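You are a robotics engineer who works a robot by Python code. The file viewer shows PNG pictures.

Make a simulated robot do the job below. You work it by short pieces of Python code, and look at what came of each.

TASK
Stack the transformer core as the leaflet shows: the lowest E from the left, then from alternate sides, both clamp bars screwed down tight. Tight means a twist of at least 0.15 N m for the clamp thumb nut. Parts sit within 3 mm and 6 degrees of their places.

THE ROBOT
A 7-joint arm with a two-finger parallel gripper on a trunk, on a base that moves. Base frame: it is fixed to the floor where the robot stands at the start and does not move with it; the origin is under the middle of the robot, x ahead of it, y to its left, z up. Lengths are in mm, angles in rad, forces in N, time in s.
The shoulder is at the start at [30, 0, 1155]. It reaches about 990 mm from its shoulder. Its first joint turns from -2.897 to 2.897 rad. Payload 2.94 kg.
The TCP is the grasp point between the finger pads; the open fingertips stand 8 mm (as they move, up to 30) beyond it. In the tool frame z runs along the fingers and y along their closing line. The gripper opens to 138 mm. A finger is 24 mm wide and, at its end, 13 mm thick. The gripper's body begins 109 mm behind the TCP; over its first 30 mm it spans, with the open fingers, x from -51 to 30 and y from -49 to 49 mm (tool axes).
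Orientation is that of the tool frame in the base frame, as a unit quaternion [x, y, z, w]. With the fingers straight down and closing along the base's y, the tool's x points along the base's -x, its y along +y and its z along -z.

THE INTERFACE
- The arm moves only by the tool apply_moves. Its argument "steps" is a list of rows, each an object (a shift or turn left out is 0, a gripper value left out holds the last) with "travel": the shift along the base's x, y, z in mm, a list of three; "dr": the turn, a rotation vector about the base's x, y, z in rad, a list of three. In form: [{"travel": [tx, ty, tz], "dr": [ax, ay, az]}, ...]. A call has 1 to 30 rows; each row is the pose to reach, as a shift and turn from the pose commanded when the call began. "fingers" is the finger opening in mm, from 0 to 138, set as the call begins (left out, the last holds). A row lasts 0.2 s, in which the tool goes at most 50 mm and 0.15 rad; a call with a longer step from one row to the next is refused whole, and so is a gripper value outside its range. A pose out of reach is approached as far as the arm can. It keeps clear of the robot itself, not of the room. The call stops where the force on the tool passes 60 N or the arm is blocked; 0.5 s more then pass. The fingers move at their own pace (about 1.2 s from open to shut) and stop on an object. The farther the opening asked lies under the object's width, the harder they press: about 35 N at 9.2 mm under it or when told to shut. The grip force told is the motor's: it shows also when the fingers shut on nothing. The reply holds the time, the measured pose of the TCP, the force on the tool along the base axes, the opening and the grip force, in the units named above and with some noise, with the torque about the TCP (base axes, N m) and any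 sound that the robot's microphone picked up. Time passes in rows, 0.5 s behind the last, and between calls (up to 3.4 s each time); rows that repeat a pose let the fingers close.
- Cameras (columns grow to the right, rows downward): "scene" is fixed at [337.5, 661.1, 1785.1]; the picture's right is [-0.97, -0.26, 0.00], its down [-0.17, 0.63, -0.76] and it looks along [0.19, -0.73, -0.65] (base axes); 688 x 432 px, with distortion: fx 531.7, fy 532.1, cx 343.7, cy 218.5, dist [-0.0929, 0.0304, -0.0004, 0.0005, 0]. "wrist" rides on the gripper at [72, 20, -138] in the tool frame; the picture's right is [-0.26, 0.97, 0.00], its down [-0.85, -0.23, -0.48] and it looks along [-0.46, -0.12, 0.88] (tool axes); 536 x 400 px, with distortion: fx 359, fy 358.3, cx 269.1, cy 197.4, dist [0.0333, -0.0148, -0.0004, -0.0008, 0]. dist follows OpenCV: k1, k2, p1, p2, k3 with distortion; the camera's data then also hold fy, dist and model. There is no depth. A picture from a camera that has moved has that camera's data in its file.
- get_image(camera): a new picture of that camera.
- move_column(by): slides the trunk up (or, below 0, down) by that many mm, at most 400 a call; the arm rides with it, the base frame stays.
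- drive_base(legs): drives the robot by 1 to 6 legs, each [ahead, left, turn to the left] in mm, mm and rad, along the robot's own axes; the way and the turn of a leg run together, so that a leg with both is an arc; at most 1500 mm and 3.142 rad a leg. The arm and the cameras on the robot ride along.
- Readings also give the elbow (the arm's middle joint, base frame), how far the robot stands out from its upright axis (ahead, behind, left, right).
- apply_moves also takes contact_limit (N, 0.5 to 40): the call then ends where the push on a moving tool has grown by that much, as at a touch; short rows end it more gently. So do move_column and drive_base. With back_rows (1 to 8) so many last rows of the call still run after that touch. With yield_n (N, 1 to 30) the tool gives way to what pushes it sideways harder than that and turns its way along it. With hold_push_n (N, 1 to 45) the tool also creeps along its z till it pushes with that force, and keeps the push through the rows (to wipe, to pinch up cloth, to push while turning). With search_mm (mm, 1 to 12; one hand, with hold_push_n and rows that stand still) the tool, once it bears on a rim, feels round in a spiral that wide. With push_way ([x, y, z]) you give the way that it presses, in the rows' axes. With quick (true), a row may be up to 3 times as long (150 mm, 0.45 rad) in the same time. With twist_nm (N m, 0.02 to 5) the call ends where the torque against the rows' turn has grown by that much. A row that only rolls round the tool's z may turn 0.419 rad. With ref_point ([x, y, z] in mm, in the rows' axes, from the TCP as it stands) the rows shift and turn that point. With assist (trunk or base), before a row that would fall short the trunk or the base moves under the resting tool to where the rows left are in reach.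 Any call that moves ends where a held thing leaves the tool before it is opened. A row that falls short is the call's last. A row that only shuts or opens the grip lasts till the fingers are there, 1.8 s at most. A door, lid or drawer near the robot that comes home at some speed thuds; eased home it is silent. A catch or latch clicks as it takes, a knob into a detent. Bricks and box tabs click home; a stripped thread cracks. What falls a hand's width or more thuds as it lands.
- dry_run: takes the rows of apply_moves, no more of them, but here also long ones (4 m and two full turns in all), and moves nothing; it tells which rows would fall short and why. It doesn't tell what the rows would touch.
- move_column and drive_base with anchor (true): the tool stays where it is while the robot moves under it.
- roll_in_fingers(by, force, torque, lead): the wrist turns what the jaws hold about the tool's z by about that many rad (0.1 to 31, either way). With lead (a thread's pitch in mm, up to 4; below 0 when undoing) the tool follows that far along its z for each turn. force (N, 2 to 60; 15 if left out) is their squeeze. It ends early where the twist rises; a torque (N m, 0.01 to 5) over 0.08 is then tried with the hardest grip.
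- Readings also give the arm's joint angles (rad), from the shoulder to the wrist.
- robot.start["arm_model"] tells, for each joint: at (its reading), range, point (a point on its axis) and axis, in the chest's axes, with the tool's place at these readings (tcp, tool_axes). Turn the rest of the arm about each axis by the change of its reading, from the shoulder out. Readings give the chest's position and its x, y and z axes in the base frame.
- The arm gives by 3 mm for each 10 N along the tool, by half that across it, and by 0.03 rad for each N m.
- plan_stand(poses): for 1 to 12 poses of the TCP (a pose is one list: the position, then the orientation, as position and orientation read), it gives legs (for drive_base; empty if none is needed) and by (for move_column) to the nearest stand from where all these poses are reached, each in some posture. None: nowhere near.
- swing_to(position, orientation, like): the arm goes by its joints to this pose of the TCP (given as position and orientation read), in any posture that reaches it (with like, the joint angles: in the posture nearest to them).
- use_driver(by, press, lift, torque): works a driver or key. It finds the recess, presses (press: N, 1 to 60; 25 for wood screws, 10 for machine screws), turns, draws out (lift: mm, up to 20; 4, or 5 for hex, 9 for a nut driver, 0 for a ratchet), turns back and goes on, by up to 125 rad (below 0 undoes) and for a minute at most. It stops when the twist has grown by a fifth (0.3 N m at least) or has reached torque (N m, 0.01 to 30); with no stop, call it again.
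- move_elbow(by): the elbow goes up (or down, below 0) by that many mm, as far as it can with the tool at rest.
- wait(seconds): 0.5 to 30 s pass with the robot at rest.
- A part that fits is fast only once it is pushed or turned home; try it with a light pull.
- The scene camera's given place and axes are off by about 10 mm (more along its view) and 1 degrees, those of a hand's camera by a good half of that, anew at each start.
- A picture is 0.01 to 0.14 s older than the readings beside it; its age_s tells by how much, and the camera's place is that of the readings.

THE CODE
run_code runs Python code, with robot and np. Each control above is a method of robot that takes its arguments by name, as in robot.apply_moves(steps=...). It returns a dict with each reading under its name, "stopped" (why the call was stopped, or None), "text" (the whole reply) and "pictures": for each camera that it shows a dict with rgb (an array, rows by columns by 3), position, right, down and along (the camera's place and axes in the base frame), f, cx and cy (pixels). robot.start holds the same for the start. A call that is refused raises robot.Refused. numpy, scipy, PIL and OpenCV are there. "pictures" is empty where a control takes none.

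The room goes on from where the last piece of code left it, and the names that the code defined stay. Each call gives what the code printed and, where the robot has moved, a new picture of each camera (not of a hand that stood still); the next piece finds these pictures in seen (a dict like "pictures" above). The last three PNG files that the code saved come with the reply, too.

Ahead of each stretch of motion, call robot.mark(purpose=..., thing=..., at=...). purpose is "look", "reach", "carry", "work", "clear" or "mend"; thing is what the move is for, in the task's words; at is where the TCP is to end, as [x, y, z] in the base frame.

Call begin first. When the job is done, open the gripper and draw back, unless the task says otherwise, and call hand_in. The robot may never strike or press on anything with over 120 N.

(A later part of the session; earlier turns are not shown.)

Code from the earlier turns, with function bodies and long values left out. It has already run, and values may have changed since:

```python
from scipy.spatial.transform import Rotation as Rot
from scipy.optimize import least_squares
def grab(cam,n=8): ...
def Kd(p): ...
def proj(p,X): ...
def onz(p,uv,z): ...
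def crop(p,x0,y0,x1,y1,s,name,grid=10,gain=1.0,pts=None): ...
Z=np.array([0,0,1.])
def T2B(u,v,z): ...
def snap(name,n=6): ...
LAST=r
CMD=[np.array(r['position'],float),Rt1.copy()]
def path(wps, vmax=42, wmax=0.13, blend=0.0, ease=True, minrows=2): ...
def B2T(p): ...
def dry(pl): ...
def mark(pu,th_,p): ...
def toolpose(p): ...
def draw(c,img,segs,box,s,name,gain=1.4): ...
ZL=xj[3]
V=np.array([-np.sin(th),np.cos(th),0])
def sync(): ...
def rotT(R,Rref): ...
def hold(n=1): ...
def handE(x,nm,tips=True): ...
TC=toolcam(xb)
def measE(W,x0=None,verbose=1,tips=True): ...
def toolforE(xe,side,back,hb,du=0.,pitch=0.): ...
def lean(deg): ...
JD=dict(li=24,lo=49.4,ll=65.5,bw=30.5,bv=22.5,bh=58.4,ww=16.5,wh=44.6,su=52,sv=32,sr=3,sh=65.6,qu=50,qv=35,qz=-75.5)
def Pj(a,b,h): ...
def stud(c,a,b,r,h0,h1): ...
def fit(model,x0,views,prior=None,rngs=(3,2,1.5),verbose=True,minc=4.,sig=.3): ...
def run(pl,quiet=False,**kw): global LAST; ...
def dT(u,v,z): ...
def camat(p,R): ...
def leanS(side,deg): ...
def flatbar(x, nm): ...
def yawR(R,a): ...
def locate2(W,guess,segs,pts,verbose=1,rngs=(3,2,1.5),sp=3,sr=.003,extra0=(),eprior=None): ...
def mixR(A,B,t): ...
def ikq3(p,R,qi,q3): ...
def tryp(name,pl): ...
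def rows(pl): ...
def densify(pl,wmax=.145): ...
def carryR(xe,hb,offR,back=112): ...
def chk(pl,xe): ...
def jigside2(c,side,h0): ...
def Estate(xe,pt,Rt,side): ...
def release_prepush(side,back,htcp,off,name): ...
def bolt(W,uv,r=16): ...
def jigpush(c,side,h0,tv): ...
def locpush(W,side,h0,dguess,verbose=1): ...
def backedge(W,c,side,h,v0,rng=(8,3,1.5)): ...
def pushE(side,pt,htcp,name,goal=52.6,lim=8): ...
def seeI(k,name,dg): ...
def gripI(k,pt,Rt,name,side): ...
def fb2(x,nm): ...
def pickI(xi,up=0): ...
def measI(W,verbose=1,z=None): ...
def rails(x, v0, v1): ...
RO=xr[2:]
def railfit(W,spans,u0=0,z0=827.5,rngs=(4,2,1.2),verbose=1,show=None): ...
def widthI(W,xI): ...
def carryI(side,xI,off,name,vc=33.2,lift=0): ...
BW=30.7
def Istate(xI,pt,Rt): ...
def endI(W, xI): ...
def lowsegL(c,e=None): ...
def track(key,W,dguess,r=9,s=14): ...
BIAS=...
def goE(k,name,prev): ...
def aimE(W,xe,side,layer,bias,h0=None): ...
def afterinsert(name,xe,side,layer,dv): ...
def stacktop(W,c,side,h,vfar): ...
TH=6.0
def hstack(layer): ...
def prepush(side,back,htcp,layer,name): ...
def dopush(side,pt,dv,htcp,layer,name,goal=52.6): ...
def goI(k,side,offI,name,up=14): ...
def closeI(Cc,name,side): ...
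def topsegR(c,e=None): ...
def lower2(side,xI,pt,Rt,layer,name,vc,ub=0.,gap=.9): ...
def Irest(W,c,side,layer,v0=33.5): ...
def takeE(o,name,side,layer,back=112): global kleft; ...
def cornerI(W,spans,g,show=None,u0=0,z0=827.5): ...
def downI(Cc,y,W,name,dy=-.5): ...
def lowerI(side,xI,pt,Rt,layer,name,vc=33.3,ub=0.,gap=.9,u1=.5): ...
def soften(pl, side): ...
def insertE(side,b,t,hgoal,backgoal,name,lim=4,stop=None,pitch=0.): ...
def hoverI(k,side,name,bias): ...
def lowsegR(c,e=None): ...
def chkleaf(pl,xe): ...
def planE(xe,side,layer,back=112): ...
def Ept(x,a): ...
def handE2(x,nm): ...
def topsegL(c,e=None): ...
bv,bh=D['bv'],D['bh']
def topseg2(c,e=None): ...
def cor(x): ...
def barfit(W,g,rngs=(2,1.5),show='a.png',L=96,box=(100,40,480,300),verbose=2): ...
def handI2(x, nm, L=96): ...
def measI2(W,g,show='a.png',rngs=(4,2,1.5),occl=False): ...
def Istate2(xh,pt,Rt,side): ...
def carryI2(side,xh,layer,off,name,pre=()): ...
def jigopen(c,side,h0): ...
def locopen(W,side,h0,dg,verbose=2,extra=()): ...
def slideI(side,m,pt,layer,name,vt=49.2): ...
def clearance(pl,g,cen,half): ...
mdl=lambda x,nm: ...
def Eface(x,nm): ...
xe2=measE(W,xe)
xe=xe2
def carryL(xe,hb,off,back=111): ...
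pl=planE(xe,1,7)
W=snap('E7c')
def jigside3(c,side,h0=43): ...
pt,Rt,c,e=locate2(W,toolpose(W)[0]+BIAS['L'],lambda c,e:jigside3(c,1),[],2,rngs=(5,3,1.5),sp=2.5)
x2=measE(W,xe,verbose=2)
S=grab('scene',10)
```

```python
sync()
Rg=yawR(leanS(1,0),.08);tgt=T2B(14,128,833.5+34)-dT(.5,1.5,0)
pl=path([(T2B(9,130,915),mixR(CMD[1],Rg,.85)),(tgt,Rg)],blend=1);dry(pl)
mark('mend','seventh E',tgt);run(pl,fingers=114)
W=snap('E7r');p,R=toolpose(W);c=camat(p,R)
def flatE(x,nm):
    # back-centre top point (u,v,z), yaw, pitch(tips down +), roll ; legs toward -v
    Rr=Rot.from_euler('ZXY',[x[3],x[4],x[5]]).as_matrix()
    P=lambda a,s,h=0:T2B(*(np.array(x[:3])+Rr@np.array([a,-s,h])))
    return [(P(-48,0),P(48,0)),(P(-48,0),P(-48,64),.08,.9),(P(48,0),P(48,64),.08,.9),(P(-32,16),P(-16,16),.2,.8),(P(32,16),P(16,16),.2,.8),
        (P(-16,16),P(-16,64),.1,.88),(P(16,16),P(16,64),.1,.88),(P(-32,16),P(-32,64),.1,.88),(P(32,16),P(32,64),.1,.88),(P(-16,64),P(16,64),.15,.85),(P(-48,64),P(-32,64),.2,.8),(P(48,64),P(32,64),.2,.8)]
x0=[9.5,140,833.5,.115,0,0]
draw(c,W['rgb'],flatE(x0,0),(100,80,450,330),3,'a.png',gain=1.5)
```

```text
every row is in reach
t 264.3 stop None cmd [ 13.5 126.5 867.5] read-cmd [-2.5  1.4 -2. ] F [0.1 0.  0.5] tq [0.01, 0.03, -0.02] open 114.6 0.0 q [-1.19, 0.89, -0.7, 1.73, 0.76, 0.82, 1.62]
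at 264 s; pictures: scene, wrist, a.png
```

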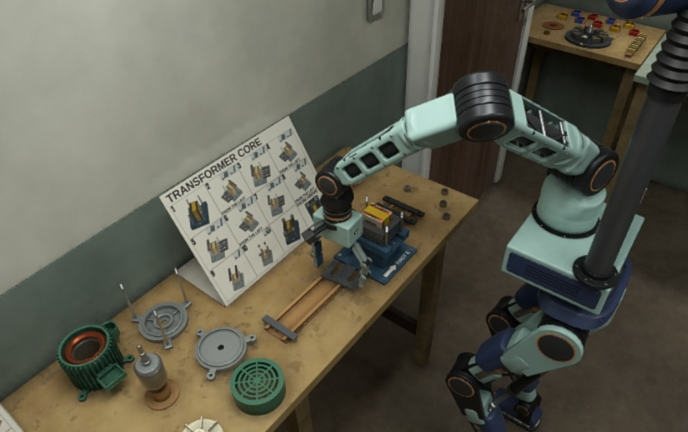

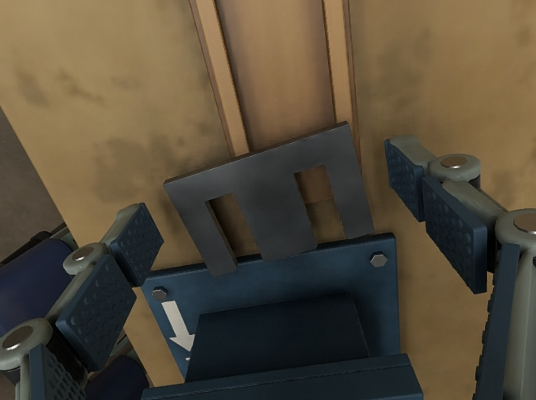

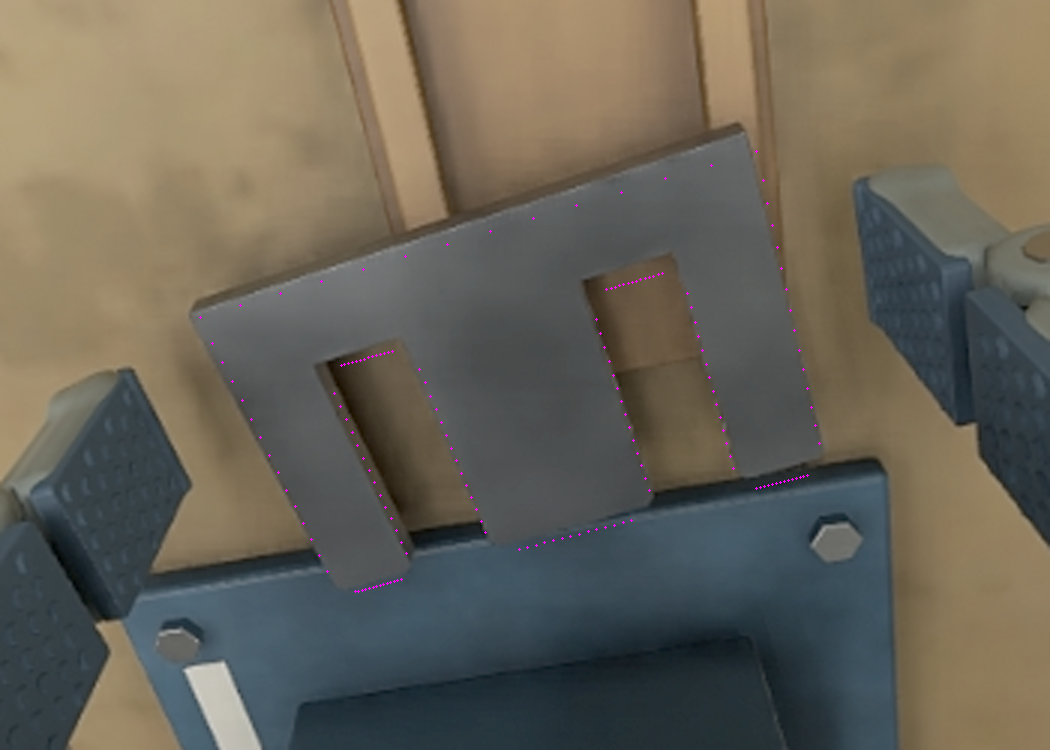

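```python
def EP(x,a,s,h=0):
    return T2B(*(np.array(x[:3])+Rot.from_euler('ZXY',[x[3],x[4],x[5]]).as_matrix()@np.array([a,-s,h])))
pe=[((-48,0),(163.7,184)),((48,0),(347.7,123.5)),((-32,16),(205,201)),((-16,16),(233,193)),((16,16),(294,173.3)),((32,16),(324.7,164.7))]
o_=least_squares(lambda x:np.r_[np.concatenate([proj(c,EP(x,*a))[0]-uv for a,uv in pe]),x[4]/.03,x[5]/.03],x0,x_scale='jac');print(o_.x.round(3),o_.fun.round(1))
xE=fit(flatE,o_.x,[('E',c,W['f32'])],rngs=(3,2,1.5),verbose=2,minc=3);print(xE.round(3))
m=lambda x,nm:rails(np.r_[x,RO],158,215)
xr=fit(m,[0,0,827.5],[('r',c,W['f32'])],rngs=(5,2,1.2),prior=lambda x:np.r_[x[1]/.01]);print('rails',xr.round(3),'tool',B2T(p).round(2),rotT(R,leanS(1,0)))
for a,s in((48,0),(48,24),(-48,0),(-48,24),(-48,64),(48,64)): print(a,s,B2T(EP(xE,a,s)).round(1))
draw(c,W['rgb'],flatE(xE,0)+m(xr,0),(100,20,450,300),3,'a.png',gain=1.5)
```

```text
[ 8.23300e+00  1.42276e+02  8.33925e+02  1.41000e-01 -1.10000e-02
 -5.00000e-03] [-0.4  0.2  0.7  0.2  0.2  0.3  0.8 -0.6 -0.8  0.5 -0.6 -0.6 -0.4 -0.2]
E 268 med|r| 0.13 {0: -0.02, 1: 0.03, 2: -0.1, 3: 0.04, 4: -0.07, 5: 0.06, 6: 0.59, 7: -0.46, 8: 0.08, 9: -0.07, 10: 0.27, 11: 0.14}
[ 7.97400e+00  1.42948e+02  8.34980e+02  1.42000e-01  0.00000e+00
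 -4.00000e-03]
r 180 med|r| 0.09 
rails [-8.00000e-01  1.00000e-03  8.28132e+02] tool [ 11.99 127.12 865.87] [0.0035 0.0012 0.08  ]
48 0 [ 55.5 149.7 835.2]
48 24 [ 58.9 126.  835.2]
-48 0 [-39.5 136.2 834.8]
-48 24 [-36.2 112.4 834.8]
-48 64 [-30.5  72.8 834.8]
48 64 [ 64.5  86.4 835.2]
at 264 s; pictures: a.png
```

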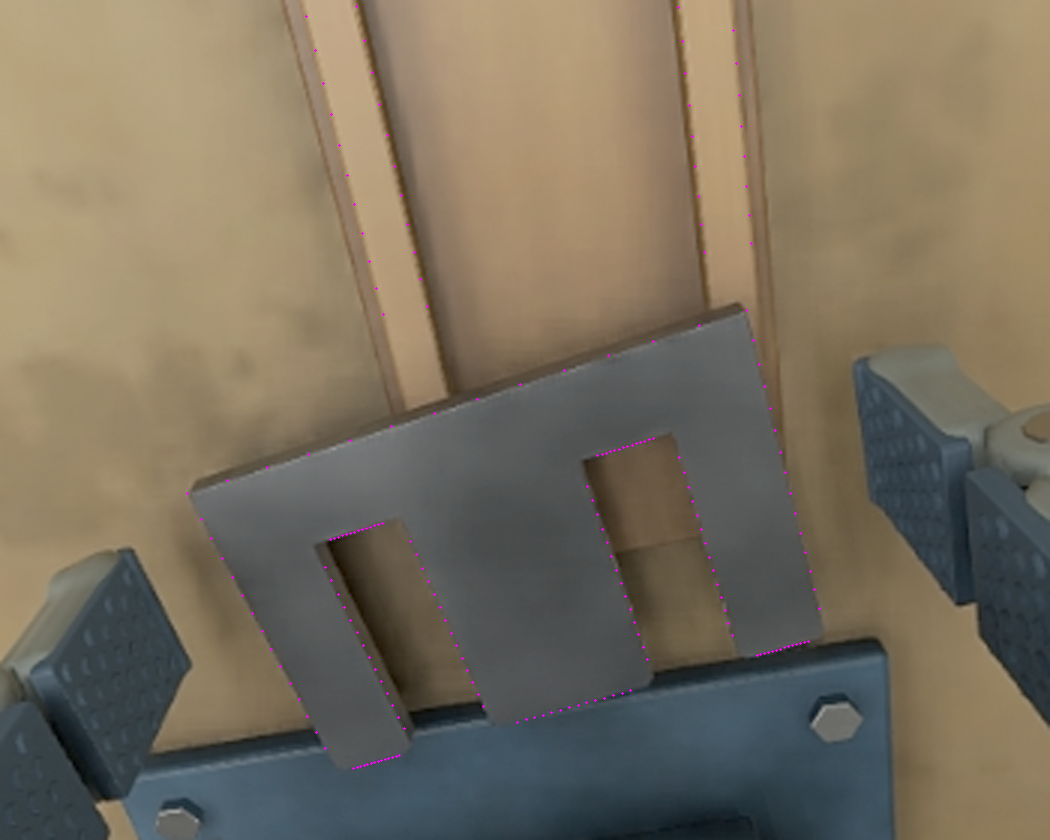

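```python
p0=CMD[0].copy();R0=yawR(CMD[1],.015);d=T2B(15,132.1,849.5)-p;dh=d-Z*d[2]
mark('mend','seventh E',p0+d)
r=run([(p0+dh*a+Z*d[2]*f,R0) for a,f in((.7,.12),(1,.35),(1,.62),(1,.86),(1,1))],contact_limit=4)
W=snap('E7s',4);p,R=toolpose(W);c=camat(p,R)
xE=fit(flatE,xE,[('E',c,W['f32'])],rngs=(5,2,1.5),verbose=1,minc=3);print(xE.round(3),'back in tool',(R.T@(T2B(*xE[:3])-p)).round(2))
xr=fit(m,xr,[('r',c,W['f32'])],rngs=(5,2,1.2),prior=lambda x:np.r_[x[1]/.01]);print('rails',xr.round(3),'tool',B2T(p).round(2),rotT(R,leanS(1,0)))
draw(c,W['rgb'],flatE(xE,0)+m(xr,0),(100,20,450,320),3,'a.png',gain=1.5)
```

```text
t 265.6 stop None cmd [ 16.5 131.5 851.1] read-cmd [-1.7  1.  -1.7] F [ 0.5  1.3 -1. ] tq [0.01, 0.02, 0.0] open 114.6 0.0 q [-1.17, 0.92, -0.68, 1.71, 0.78, 0.8, 1.6]
E 284 med|r| 0.13 
[ 8.00900e+00  1.42477e+02  8.34121e+02  1.41000e-01 -2.00000e-03
 -3.00000e-03] back in tool [11.89 -6.24 15.42]
r 210 med|r| 0.09 
rails [-6.54000e-01  2.00000e-03  8.27325e+02] tool [ 15.41 131.23 849.51] [0.0016 0.0017 0.0974]
at 266 s; pictures: scene, wrist, a.png
```

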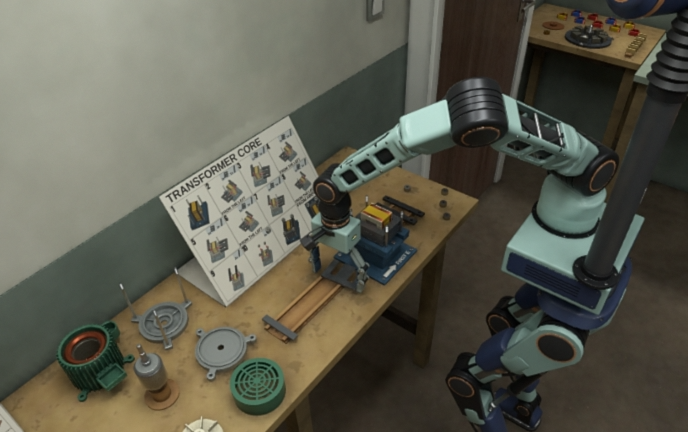

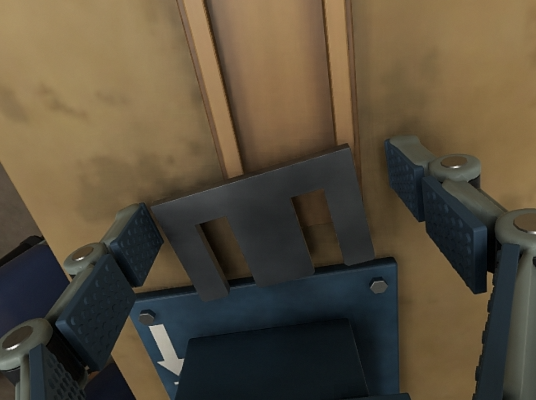

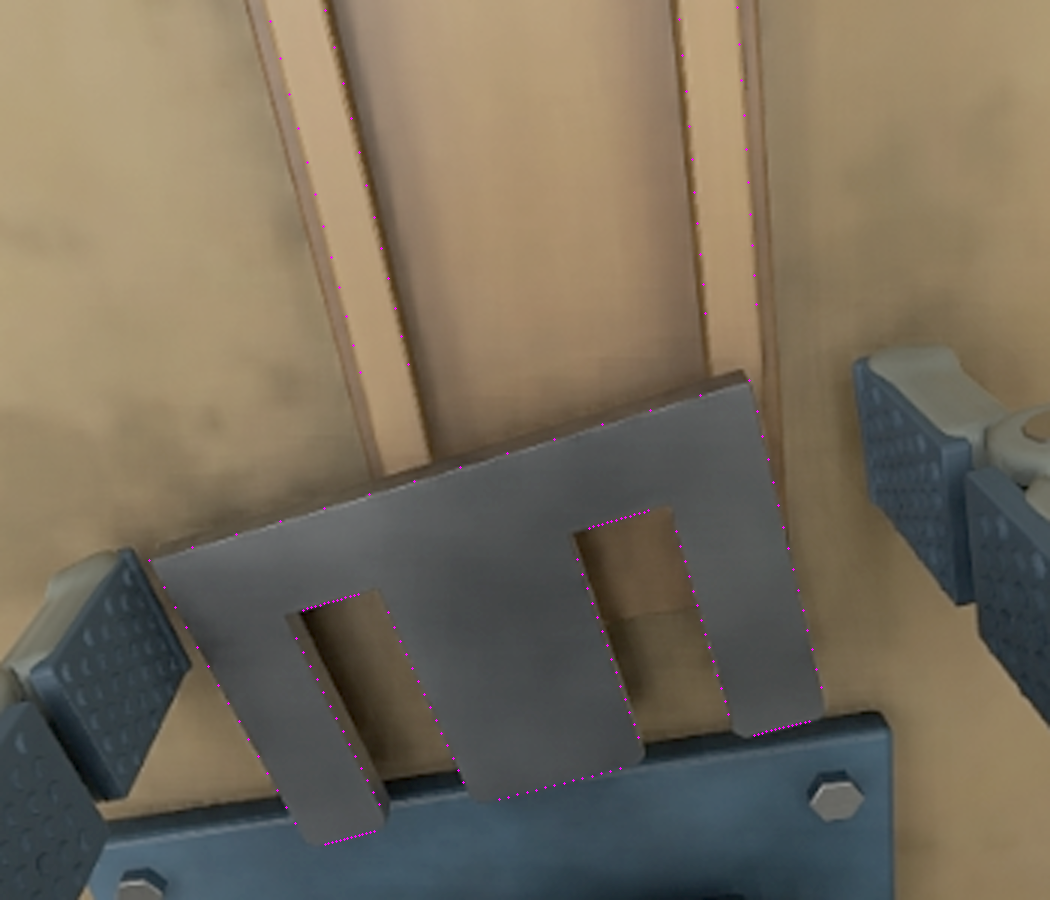

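```python
mark('carry','seventh E',T2B(0,50,ZL+59))
r=run(hold(1),fingers=82)
def topE(x,nm):
    # E in a vertical hand: back-centre top point, rotation; legs along -x
    Rr=Rot.from_rotvec(x[3:6]).as_matrix();P=lambda a,s,h=0:np.array(x[:3])+Rr@np.array([-s,a,h])
    return [(P(-48,0),P(48,0)),(P(-48,0),P(-48,64),.45,.9),(P(48,0),P(48,64),.45,.9),(P(-32,16),P(-16,16),.2,.8),(P(32,16),P(16,16),.2,.8),
        (P(-16,16),P(-16,64),.1,.88),(P(16,16),P(16,64),.1,.88),(P(32,16),P(32,64),.1,.88),(P(-16,64),P(16,64),.15,.85),(P(-48,64),P(-32,64),.2,.8),(P(48,64),P(32,64),.2,.8),(P(-48,0),P(-48,64),.04,.3),(P(48,0),P(48,64),.04,.3),(P(-32,16),P(-32,64),.1,.88)]
W=snap('E7t',4);xa=fit(topE,[11.5,-.3,15.4,0,0,0],[('E',TC,W['f32'])],rngs=(5,3,1.5),verbose=2,minc=3);print(xa.round(3))
if 94<LAST['opening']<97 and abs(xa[5])<.02:
    run([(CMD[0]+z*Z,CMD[1]) for z in(2,6,10)])
    W=snap('E7u');xt=fit(topE,xa,[('E',TC,W['f32'])],rngs=(3,2,1.5),verbose=2,minc=3);print(xt.round(4));xa=xt
draw(TC,W['rgb'],topE(xa,0),(120,120,420,320),4,'a.png',gain=1.6)
```

```text
t 266.4 stop None cmd [ 16.5 131.5 851.1] read-cmd [-2.3  1.  -1.4] F [-1.  -0.1  0.3] tq [0.05, 0.03, -0.01] open 95.9 34.6 q [-1.17, 0.92, -0.68, 1.71, 0.78, 0.8, 1.6]
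['mean force: [-0.28, 0.28, 0.51]']
E 272 med|r| 0.14 {0: 0.01, 1: 0.07, 2: 0.03, 3: -0.0, 4: 0.1, 5: 0.06, 6: 0.52, 7: -0.43, 8: 0.03, 9: 0.14, 10: 0.44, 11: 0.08, 12: 0.01, 13: -0.56}
[ 1.0083e+01 -7.2000e-02  1.4858e+01 -6.0000e-03 -4.0000e-03  1.5000e-02]
t 267.4 stop None cmd [ 16.5 131.5 861.1] read-cmd [-1.4  0.2 -0.4] F [ 0.3 -0.1 -1.5] tq [0.03, -0.05, 0.0] open 95.9 35.0 q [-1.18, 0.9, -0.69, 1.71, 0.76, 0.82, 1.61]
E 269 med|r| 0.13 {0: -0.01, 1: 0.06, 2: 0.1, 3: 0.05, 4: 0.03, 5: 0.04, 6: 0.58, 7: -0.8, 8: 0.08, 9: 0.05, 10: 0.11, 11: 0.12, 12: -0.13, 13: -0.61}
[ 1.01157e+01 -1.60400e-01  1.48669e+01 -8.60000e-03 -6.50000e-03
  1.24000e-02]
at 267 s; pictures: scene, wrist, a.png
```

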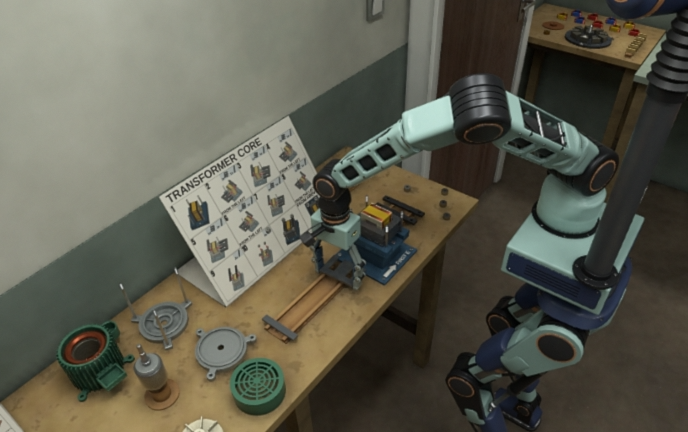

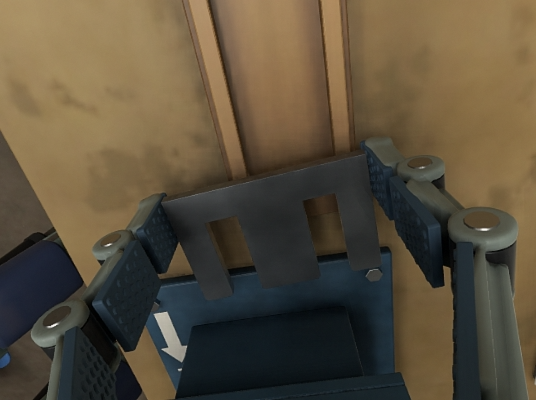

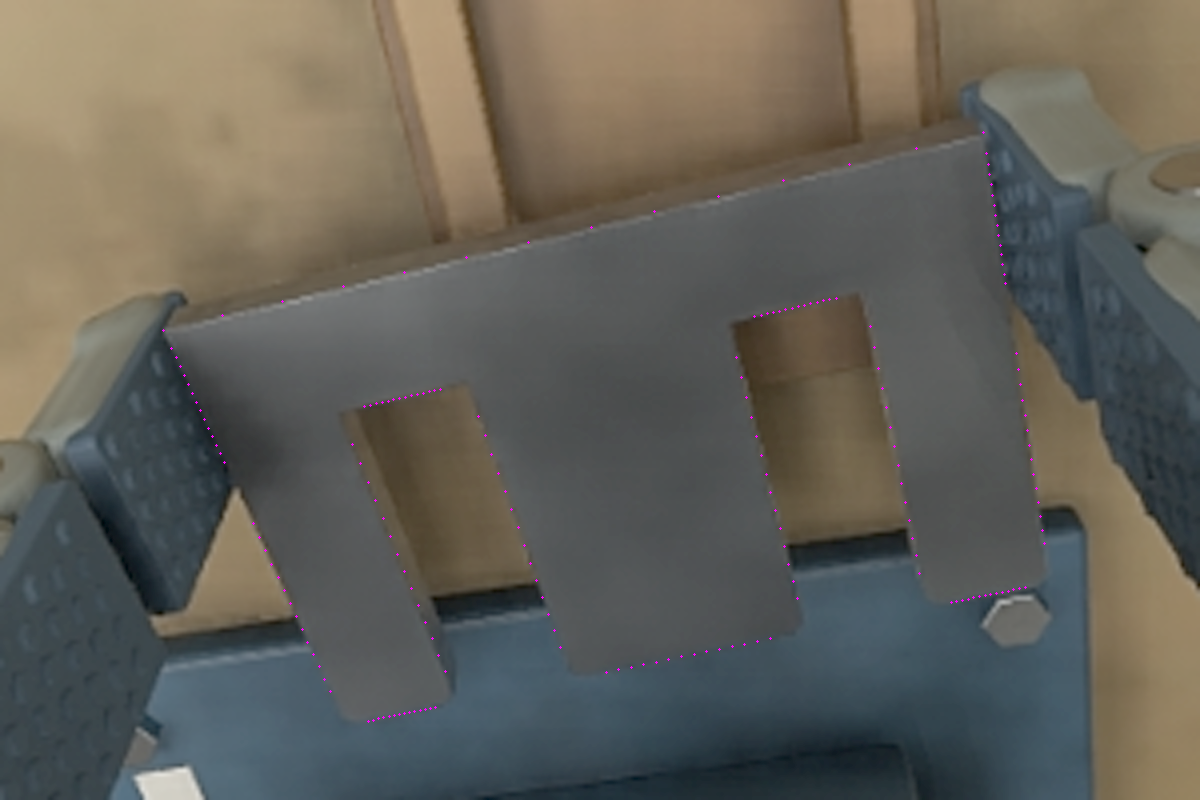

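```python
def topEstate(x,pt,Rt):
    Rr=Rot.from_rotvec(x[3:6]).as_matrix();f=lambda a,s:B2T(pt+Rt@(np.array(x[:3])+Rr@np.array([-s,a,TH])))-[0,0,ZL]
    b,t=f(0,0),f(0,64);print('E back',b.round(2),'tip',t.round(2),'tip corners h',f(-48,64)[2].round(2),f(48,64)[2].round(2));return b,t
Rg=yawR(leanS(1,0),.012);off=dT(.8,2.0,-.3);tgt=T2B(0,101,ZL+38.2+20.9)-off
pl=path([(T2B(10,128,900),mixR(CMD[1],Rg,.45)),(T2B(1,120,945),mixR(CMD[1],Rg,.95)),(tgt+dT(0,12,0),Rg)],blend=1,vmax=15)
pl+=[(tgt+dT(0,d,0),Rg) for d in(8,3.5,0)];print(len(pl))
mark('carry','seventh E',tgt);r=run(pl)
W=snap('E7v');xt2=fit(topE,xt,[('E',TC,W['f32'])],rngs=(3,2,1.5),verbose=2,minc=3);print(xt2.round(4))
c=camat(toolpose(W)[0]+BIAS['pL'],toolpose(W)[1])
pp=[Pj(a,63,-73.7) for a in(-68,68)]+[Pj(a,b,65.45) for a in(-52,52) for b in(-32,32)]+[Pj(a,b,bh) for a in(-BW,BW) for b in(-bv,bv)]+[Pj(a,bv,44.4) for a in(-16.5,16.5)]
crop(W,130,100,450,400,4,'a.png',pts=proj(c,pp),gain=1.6)
```

```text
12
t 270.2 stop None cmd [-8.000e-01  9.900e+01  9.603e+02] read-cmd [-1.6  1.1 -1.5] F [-0.1 -0.4 -2.3] tq [0.02, -0.04, 0.01] open 95.9 34.4 q [-1.3, 0.69, -0.86, 1.82, 0.64, 0.93, 1.71]
E 267 med|r| 0.15 {0: -0.0, 1: 0.11, 2: 0.23, 3: 0.07, 4: 0.15, 5: 0.1, 6: 0.6, 7: -0.68, 8: 0.06, 9: -0.05, 10: -0.01, 11: 0.04, 12: -0.01, 13: -0.38}
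[ 1.00729e+01 -2.79300e-01  1.49789e+01 -1.12000e-02 -7.90000e-03
  1.07000e-02]
at 270 s; pictures: scene, wrist, a.png
```

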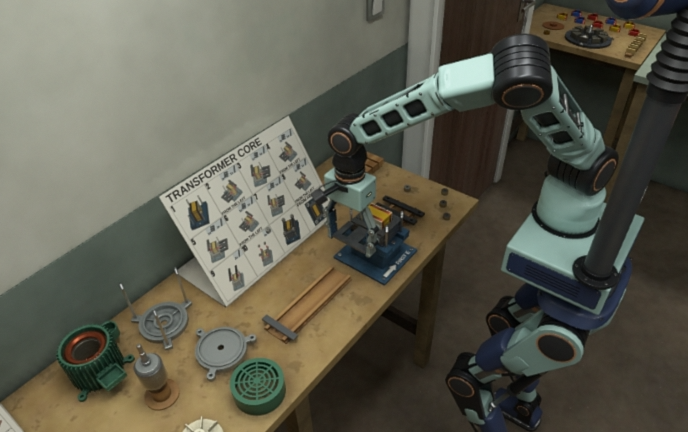

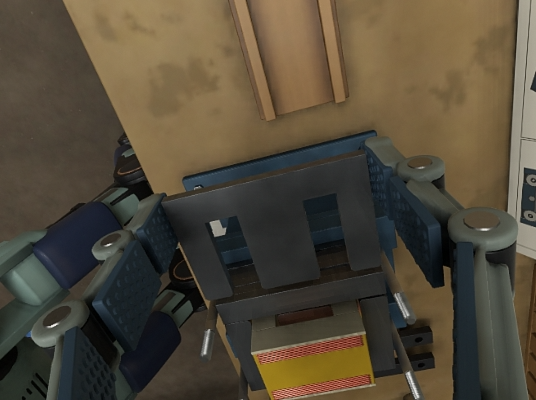

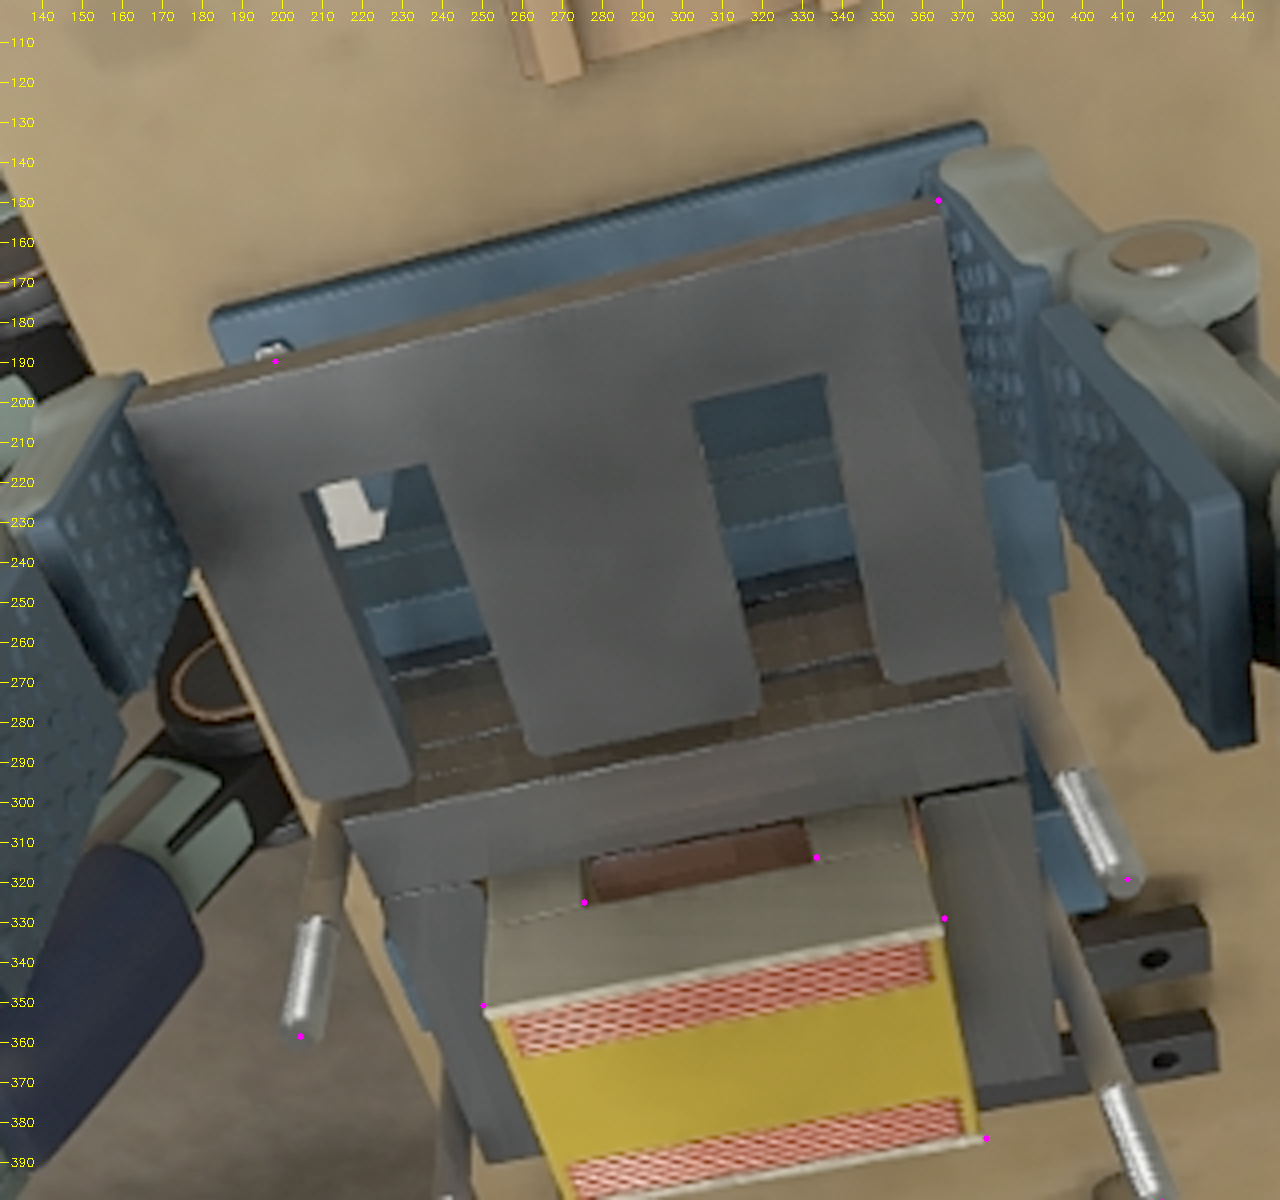

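```python
def jigE7(c,e):
    s=1;b=bv;P=Pj;bw=30.55;ww,wh=JD['ww'],JD['wh']
    sg=[(P(-bw,b,39),P(-bw,b,bh-1),0,1),(P(-bw,b,bh),P(bw,b,bh),.05,.95),(P(-bw,-b,bh),P(bw,-b,bh),.4,.95),(P(-bw+.4,b,bh),P(-bw+.4,-b,bh),.1,.8),(P(bw-.4,b,bh),P(bw-.4,-b,bh),.1,.9),(P(-ww,b,wh),P(ww,b,wh),.1,.9),(P(-ww,b,38),P(-ww,b,wh-1),0,1)]
    sg+=stud(c,-52,32,2.92,37,46)+stud(c,52,-32,2.92,33,45)+stud(c,52,32,2.92,38,46)
    return sg
dg=dT(2,2.8,0)
ex=[(Pj(-BW,bv,bh),(250,352.5)),(Pj(BW,bv,bh),(365.3,331))]
pt,Rt,c,e=locate2(W,toolpose(W)[0]+dg,jigE7,ex,0,rngs=(3,2),sp=2,sr=.002)
pt,Rt,c,e=locate2(W,pt,jigE7,[],2,rngs=(1.5,1.2),sp=1.5,sr=.002)
b,t=topEstate(xt,pt,Rt);b2,t2=topEstate(xt2,pt,Rt)
mdl=lambda y,nm:[s[:2]+t for s,t in zip(flatbar(np.r_[y[0],y[1],ZL+y[3],y[2],96,16],0),[None,(.05,.95),(.1,.9),(.1,.9)]) if t]
y=fit(mdl,[0,32,0,36.3],[('I',c,W['f32'])],rngs=(2,1.5),minc=3,verbose=2);print('I6',y.round(3))
print('rail ends',B2T(onz(c,(265,121),827.5)).round(1),B2T(onz(c,(275,118.5),827.5)).round(1),'plate',B2T(onz(c,(280,155),824)).round(1))
draw(c,W['rgb'],jigE7(c,0)+mdl(y,0),(190,250,430,400),5,'a.png',gain=1.6)
```

```text
loc 154 med|r| 0.12 {0: 0.03, 1: 0.01, 2: 0.13, 3: -0.09, 4: 0.09, 5: -0.2, 6: -0.22, 7: -0.22, 8: 0.28, 9: -0.04, 10: 0.31, 11: -0.07, 12: -0.48}
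tool [ -0.97 102.19 957.11] off [-0.17  3.19 -3.22] rot [ 0.0026 -0.0008  0.0036] vs reading [ 1.58  3.01 -1.41] [-0.0009  0.0004 -0.0005]
E back [ -1.22 112.32  35.34] tip [-1.02 48.32 35.59] tip corners h 35.13 36.04
E back [ -1.32 112.27  35.23] tip [-1.01 48.27 35.56] tip corners h 34.98 36.14
I 71 med|r| 0.1 {0: 0.0, 1: 0.02, 2: -0.03}
I6 [ 1.5400e-01  3.1002e+01 -5.0000e-03  3.5499e+01]
rail ends [[-2.000e-01  1.051e+02  8.275e+02]] [[  7.4 105.1 827.5]] plate [[  3.9  74.8 824. ]]
at 270 s; pictures: a.png
```

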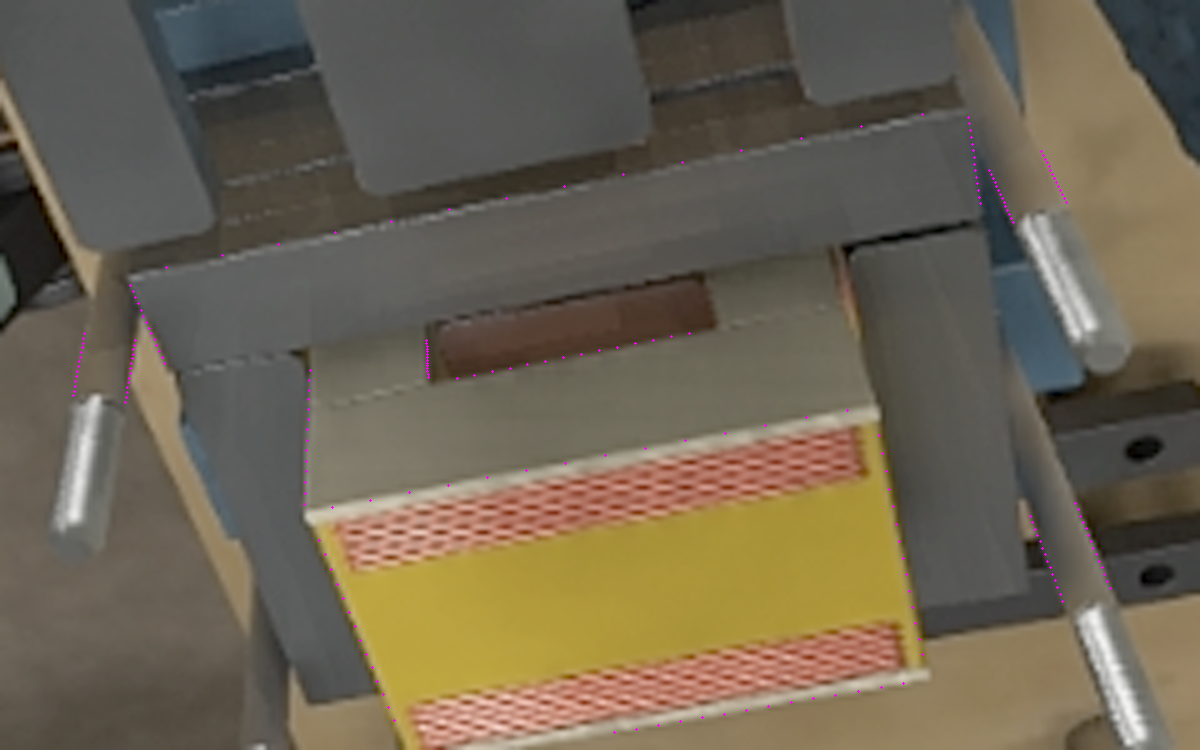

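```python
dv=pt-toolpose(W)[0];p0=CMD[0].copy();R0=Rot.from_rotvec(.003*V).as_matrix()@yawR(CMD[1],-.003)
pl=[(p0+dT(du,-d,z),R0) for du,d,z in((.8,1.5,1.8),(1.2,5,2.6),(1.2,9.5,2.6),(1.2,14,2.4),(1.2,18.5,2.2))]
mark('carry','seventh E',p0+dT(1.2,-51,1.7));r=run(pl,contact_limit=3)
W=snap('E7w');xt3=fit(topE,xt,[('E',TC,W['f32'])],rngs=(2,1.5),verbose=1,minc=3);print(xt3.round(4))
def jigE7b(c,e):
    s=jigE7(c,e);return s[1:6]+[(Pj(-30.55,bv,46),Pj(-30.55,bv,bh-1),0,1)]+stud(c,52,-32,2.92,33,45)+stud(c,-52,-32,2.92,38,45)
pt,Rt,c,e=locate2(W,toolpose(W)[0]+dv,jigE7b,[],0,rngs=(3,2),sp=2,sr=.002)
pt,Rt,c,e=locate2(W,pt,jigE7b,[],2,rngs=(1.5,1.2),sp=1.5,sr=.002)
b,t=topEstate(xt,pt,Rt);b2,t2=topEstate(xt3,pt,Rt);print('I6 face',backedge(W,c,1,36.3,40,(2,1.5)))
draw(c,W['rgb'],jigE7b(c,0)+[(Pj(a,40,36.3),Pj(a+12,40,36.3)) for a in(-30,18)],(170,210,430,400),5,'a.png',gain=1.7)
```

```text
t 271.5 stop None cmd [4.000e-01 8.050e+01 9.625e+02] read-cmd [-0.5  1.1 -2. ] F [ 0.2 -0.4 -1.4] tq [0.07, -0.02, 0.04] open 95.9 34.9 q [-1.28, 0.66, -0.87, 1.85, 0.63, 0.93, 1.69]
E 268 med|r| 0.19 
[ 1.01126e+01 -1.71000e-01  1.49143e+01 -6.20000e-03 -7.50000e-03
  1.30000e-02]
loc 145 med|r| 0.13 {0: 0.01, 1: 0.11, 2: -0.14, 3: 0.07, 4: -0.22, 5: -0.02, 6: -0.15, 7: 0.2, 8: 0.59, 9: 0.13}
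tool [8.3000e-01 8.4110e+01 9.5932e+02] off [ 0.43  3.61 -3.21] rot [0.0003 0.001  0.0007] vs reading [ 0.85  3.07 -1.77] [-0.0007  0.0008 -0.0004]
E back [ 0.54 94.19 37.53] tip [ 0.37 30.19 37.93] tip corners h 37.71 38.15
E back [ 0.52 94.18 37.48] tip [ 0.3  30.18 37.94] tip corners h 37.84 38.05
I6 face [3.92872818e+01 3.12040203e-02]
at 272 s; pictures: scene, wrist, a.png
```

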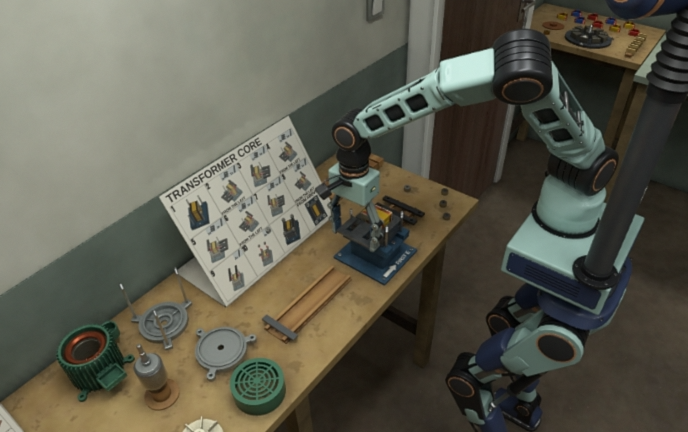

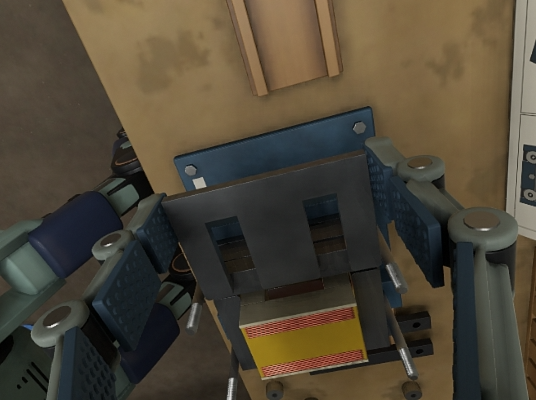

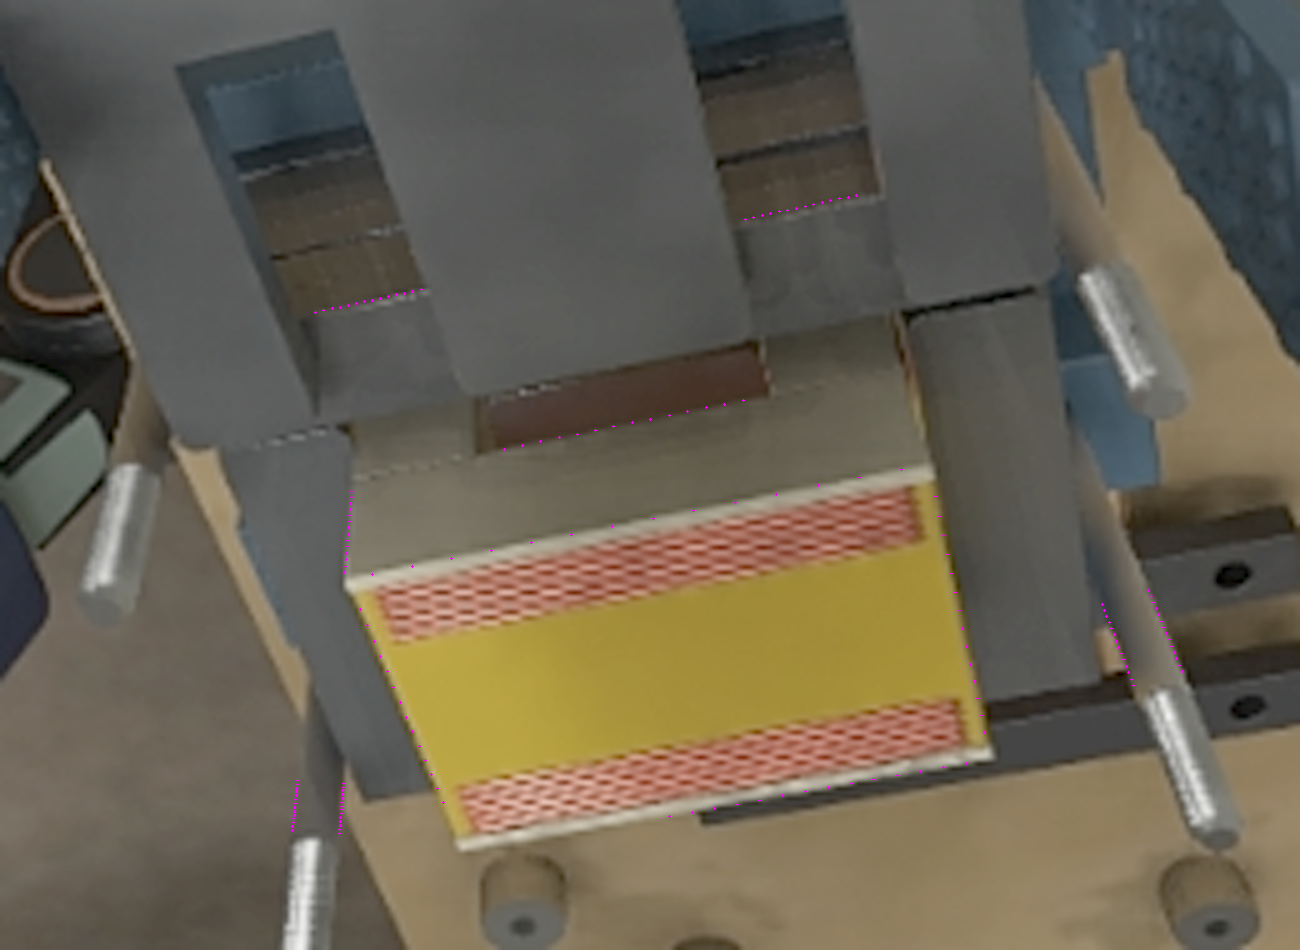

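```python
dv=pt-toolpose(W)[0];p0=CMD[0].copy();R0=CMD[1].copy()
pl=[(p0+dT(-.3,-d,-.8),R0) for d in(2,5.5,9,13,17.5,22,26.5,30.5,33)]
mark('carry','seventh E',pl[-1][0]);r=run(pl,contact_limit=4)
W=snap('E7x');xt3=fit(lambda x,nm:[s if i in(0,3,4,11,12) else s[:2]+(s[2],.6) for i,s in enumerate(topE(x,nm)) if i not in(8,9,10)],xt,[('E',TC,W['f32'])],prior=lambda x:(x[3:]-xt[3:])/.01,rngs=(2,1.5),verbose=1,minc=3);print(xt3.round(4))
def jigE7c(c,e):
    s=jigE7(c,e);return s[1:5]+[(Pj(-30.55,bv,46),Pj(-30.55,bv,bh-1),0,1)]+stud(c,52,-32,2.92,38,45)+stud(c,-52,-32,2.92,40,45)
g=toolpose(W)[0]+dv;c=camat(g,toolpose(W)[1]);pts=[(X,bolt(W,proj(c,X)[0])) for X in(Pj(-68,63,-73.7),Pj(68,63,-73.7))];pts=[q for q in pts if q[1] is not None]
pt,Rt,c,e=locate2(W,g,jigE7c,pts,2,rngs=(3,2,1.2),sp=2,sr=.002)
b,t=topEstate(xt,pt,Rt)
draw(c,W['rgb'],jigE7c(c,0),(150,130,430,400),4,'a.png',gain=1.7)
```

```text
t 273.8 stop None cmd [1.000e-01 4.750e+01 9.617e+02] read-cmd [-0.3  1.1 -1.4] F [ 1.   2.8 -3. ] tq [0.08, -0.07, -0.1] open 95.9 34.7 q [-1.25, 0.62, -0.88, 1.92, 0.62, 0.89, 1.62]
E 173 med|r| 0.12 
[ 1.00795e+01 -7.30000e-02  1.49372e+01 -3.90000e-03 -1.35000e-02
  1.43000e-02]
loc 127 med|r| 0.13 {0: -0.05, 1: 0.22, 2: -0.2, 3: 0.12, 4: -0.06, 5: -0.04, 6: 0.23, 7: 0.11, 8: -0.05}
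pts [[-0.2, -0.1], [-0.2, -0.0]]
tool [4.6000e-01 5.1480e+01 9.5943e+02] off [ 0.36  3.98 -2.31] rot [ 0.0031  0.0024 -0.0011] vs reading [ 0.38  2.15 -0.57] [-0.0005  0.0024 -0.0001]
E back [ 0.16 61.62 37.66] tip [-0.13 -2.37 37.88] tip corners h 37.72 38.03
at 274 s; pictures: scene, wrist, a.png
```

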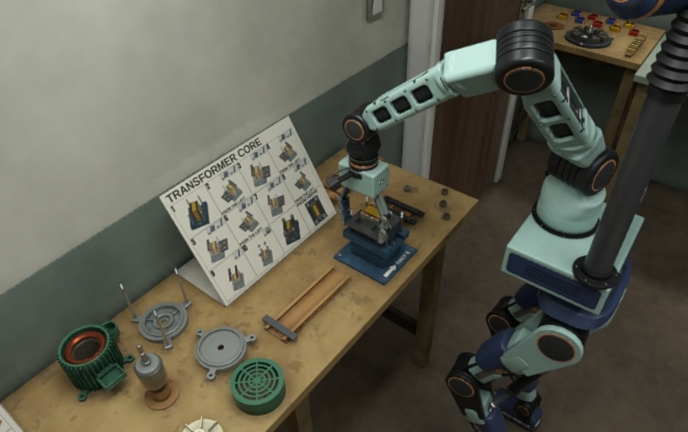

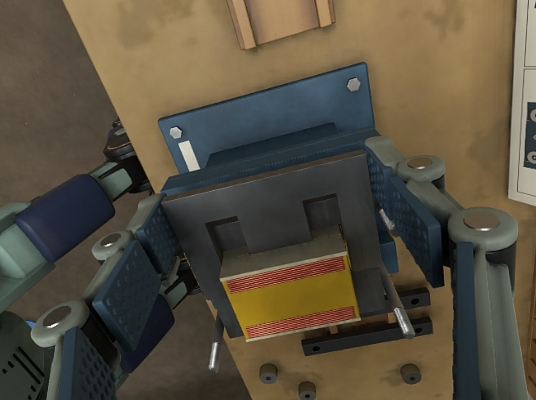

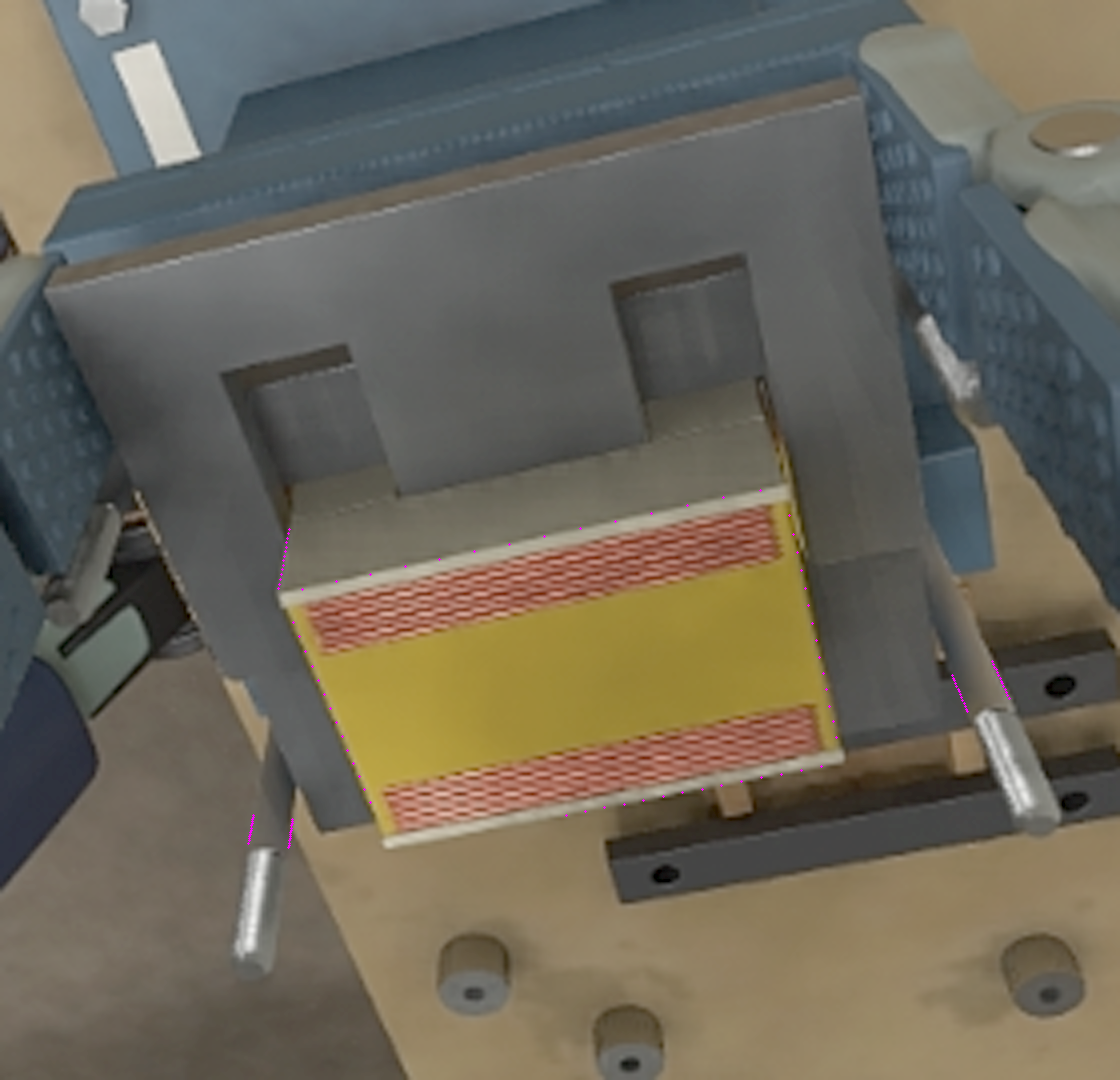

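```python
dv=pt-toolpose(W)[0];p0=CMD[0].copy();R0=leanS(1,0)
mark('clear','seventh E',p0+dT(0,29,3))
r=run([(p0+dT(0,.5,0),CMD[1])]+[(p0+dT(0,d,z),R0) for d,z in((8,0),(21,2),(29,3))],fingers=106)
W=snap('E7y');g=toolpose(W)[0]+dv;c=camat(g,toolpose(W)[1])
def boltpts(W,c,side): 
    pts=[(X,bolt(W,proj(c,X)[0])) for X in(Pj(-68,side*63,-73.7),Pj(68,side*63,-73.7))];return [q for q in pts if q[1] is not None]
pt,Rt,c,e=locate2(W,g,jigE7c,boltpts(W,c,1),2,rngs=(3,2,1.2),sp=2,sr=.002)
print('back',backedge(W,c,1,42.3,61.6,(3,1.5)).round(3));dv=pt-toolpose(W)[0]
draw(c,W['rgb'],jigE7c(c,0),(150,130,430,400),4,'a.png',gain=1.7)
```

```text
t 275.2 stop None cmd [1.000e-01 7.650e+01 9.647e+02] read-cmd [-1.4  0.4 -1.4] F [ 0.8 -0.4 -1.5] tq [-0.04, 0.01, -0.01] open 106.4 0.1 q [-1.28, 0.65, -0.87, 1.87, 0.62, 0.92, 1.7]
loc 120 med|r| 0.13 {0: -0.04, 1: 0.15, 2: -0.24, 3: 0.12, 4: -0.1, 5: -0.08, 6: 0.34, 7: 0.26, 8: 0.22}
pts [[-0.3, -0.1], [-0.1, -0.0]]
tool [-3.000e-01  7.852e+01  9.618e+02] off [-0.4   2.02 -2.93] rot [ 0.0035  0.0035 -0.0006] vs reading [-0.86  1.44 -1.45] [-0.0003  0.0025 -0.0003]
back [6.2041e+01 1.4000e-02]
at 275 s; pictures: scene, wrist, a.png
```

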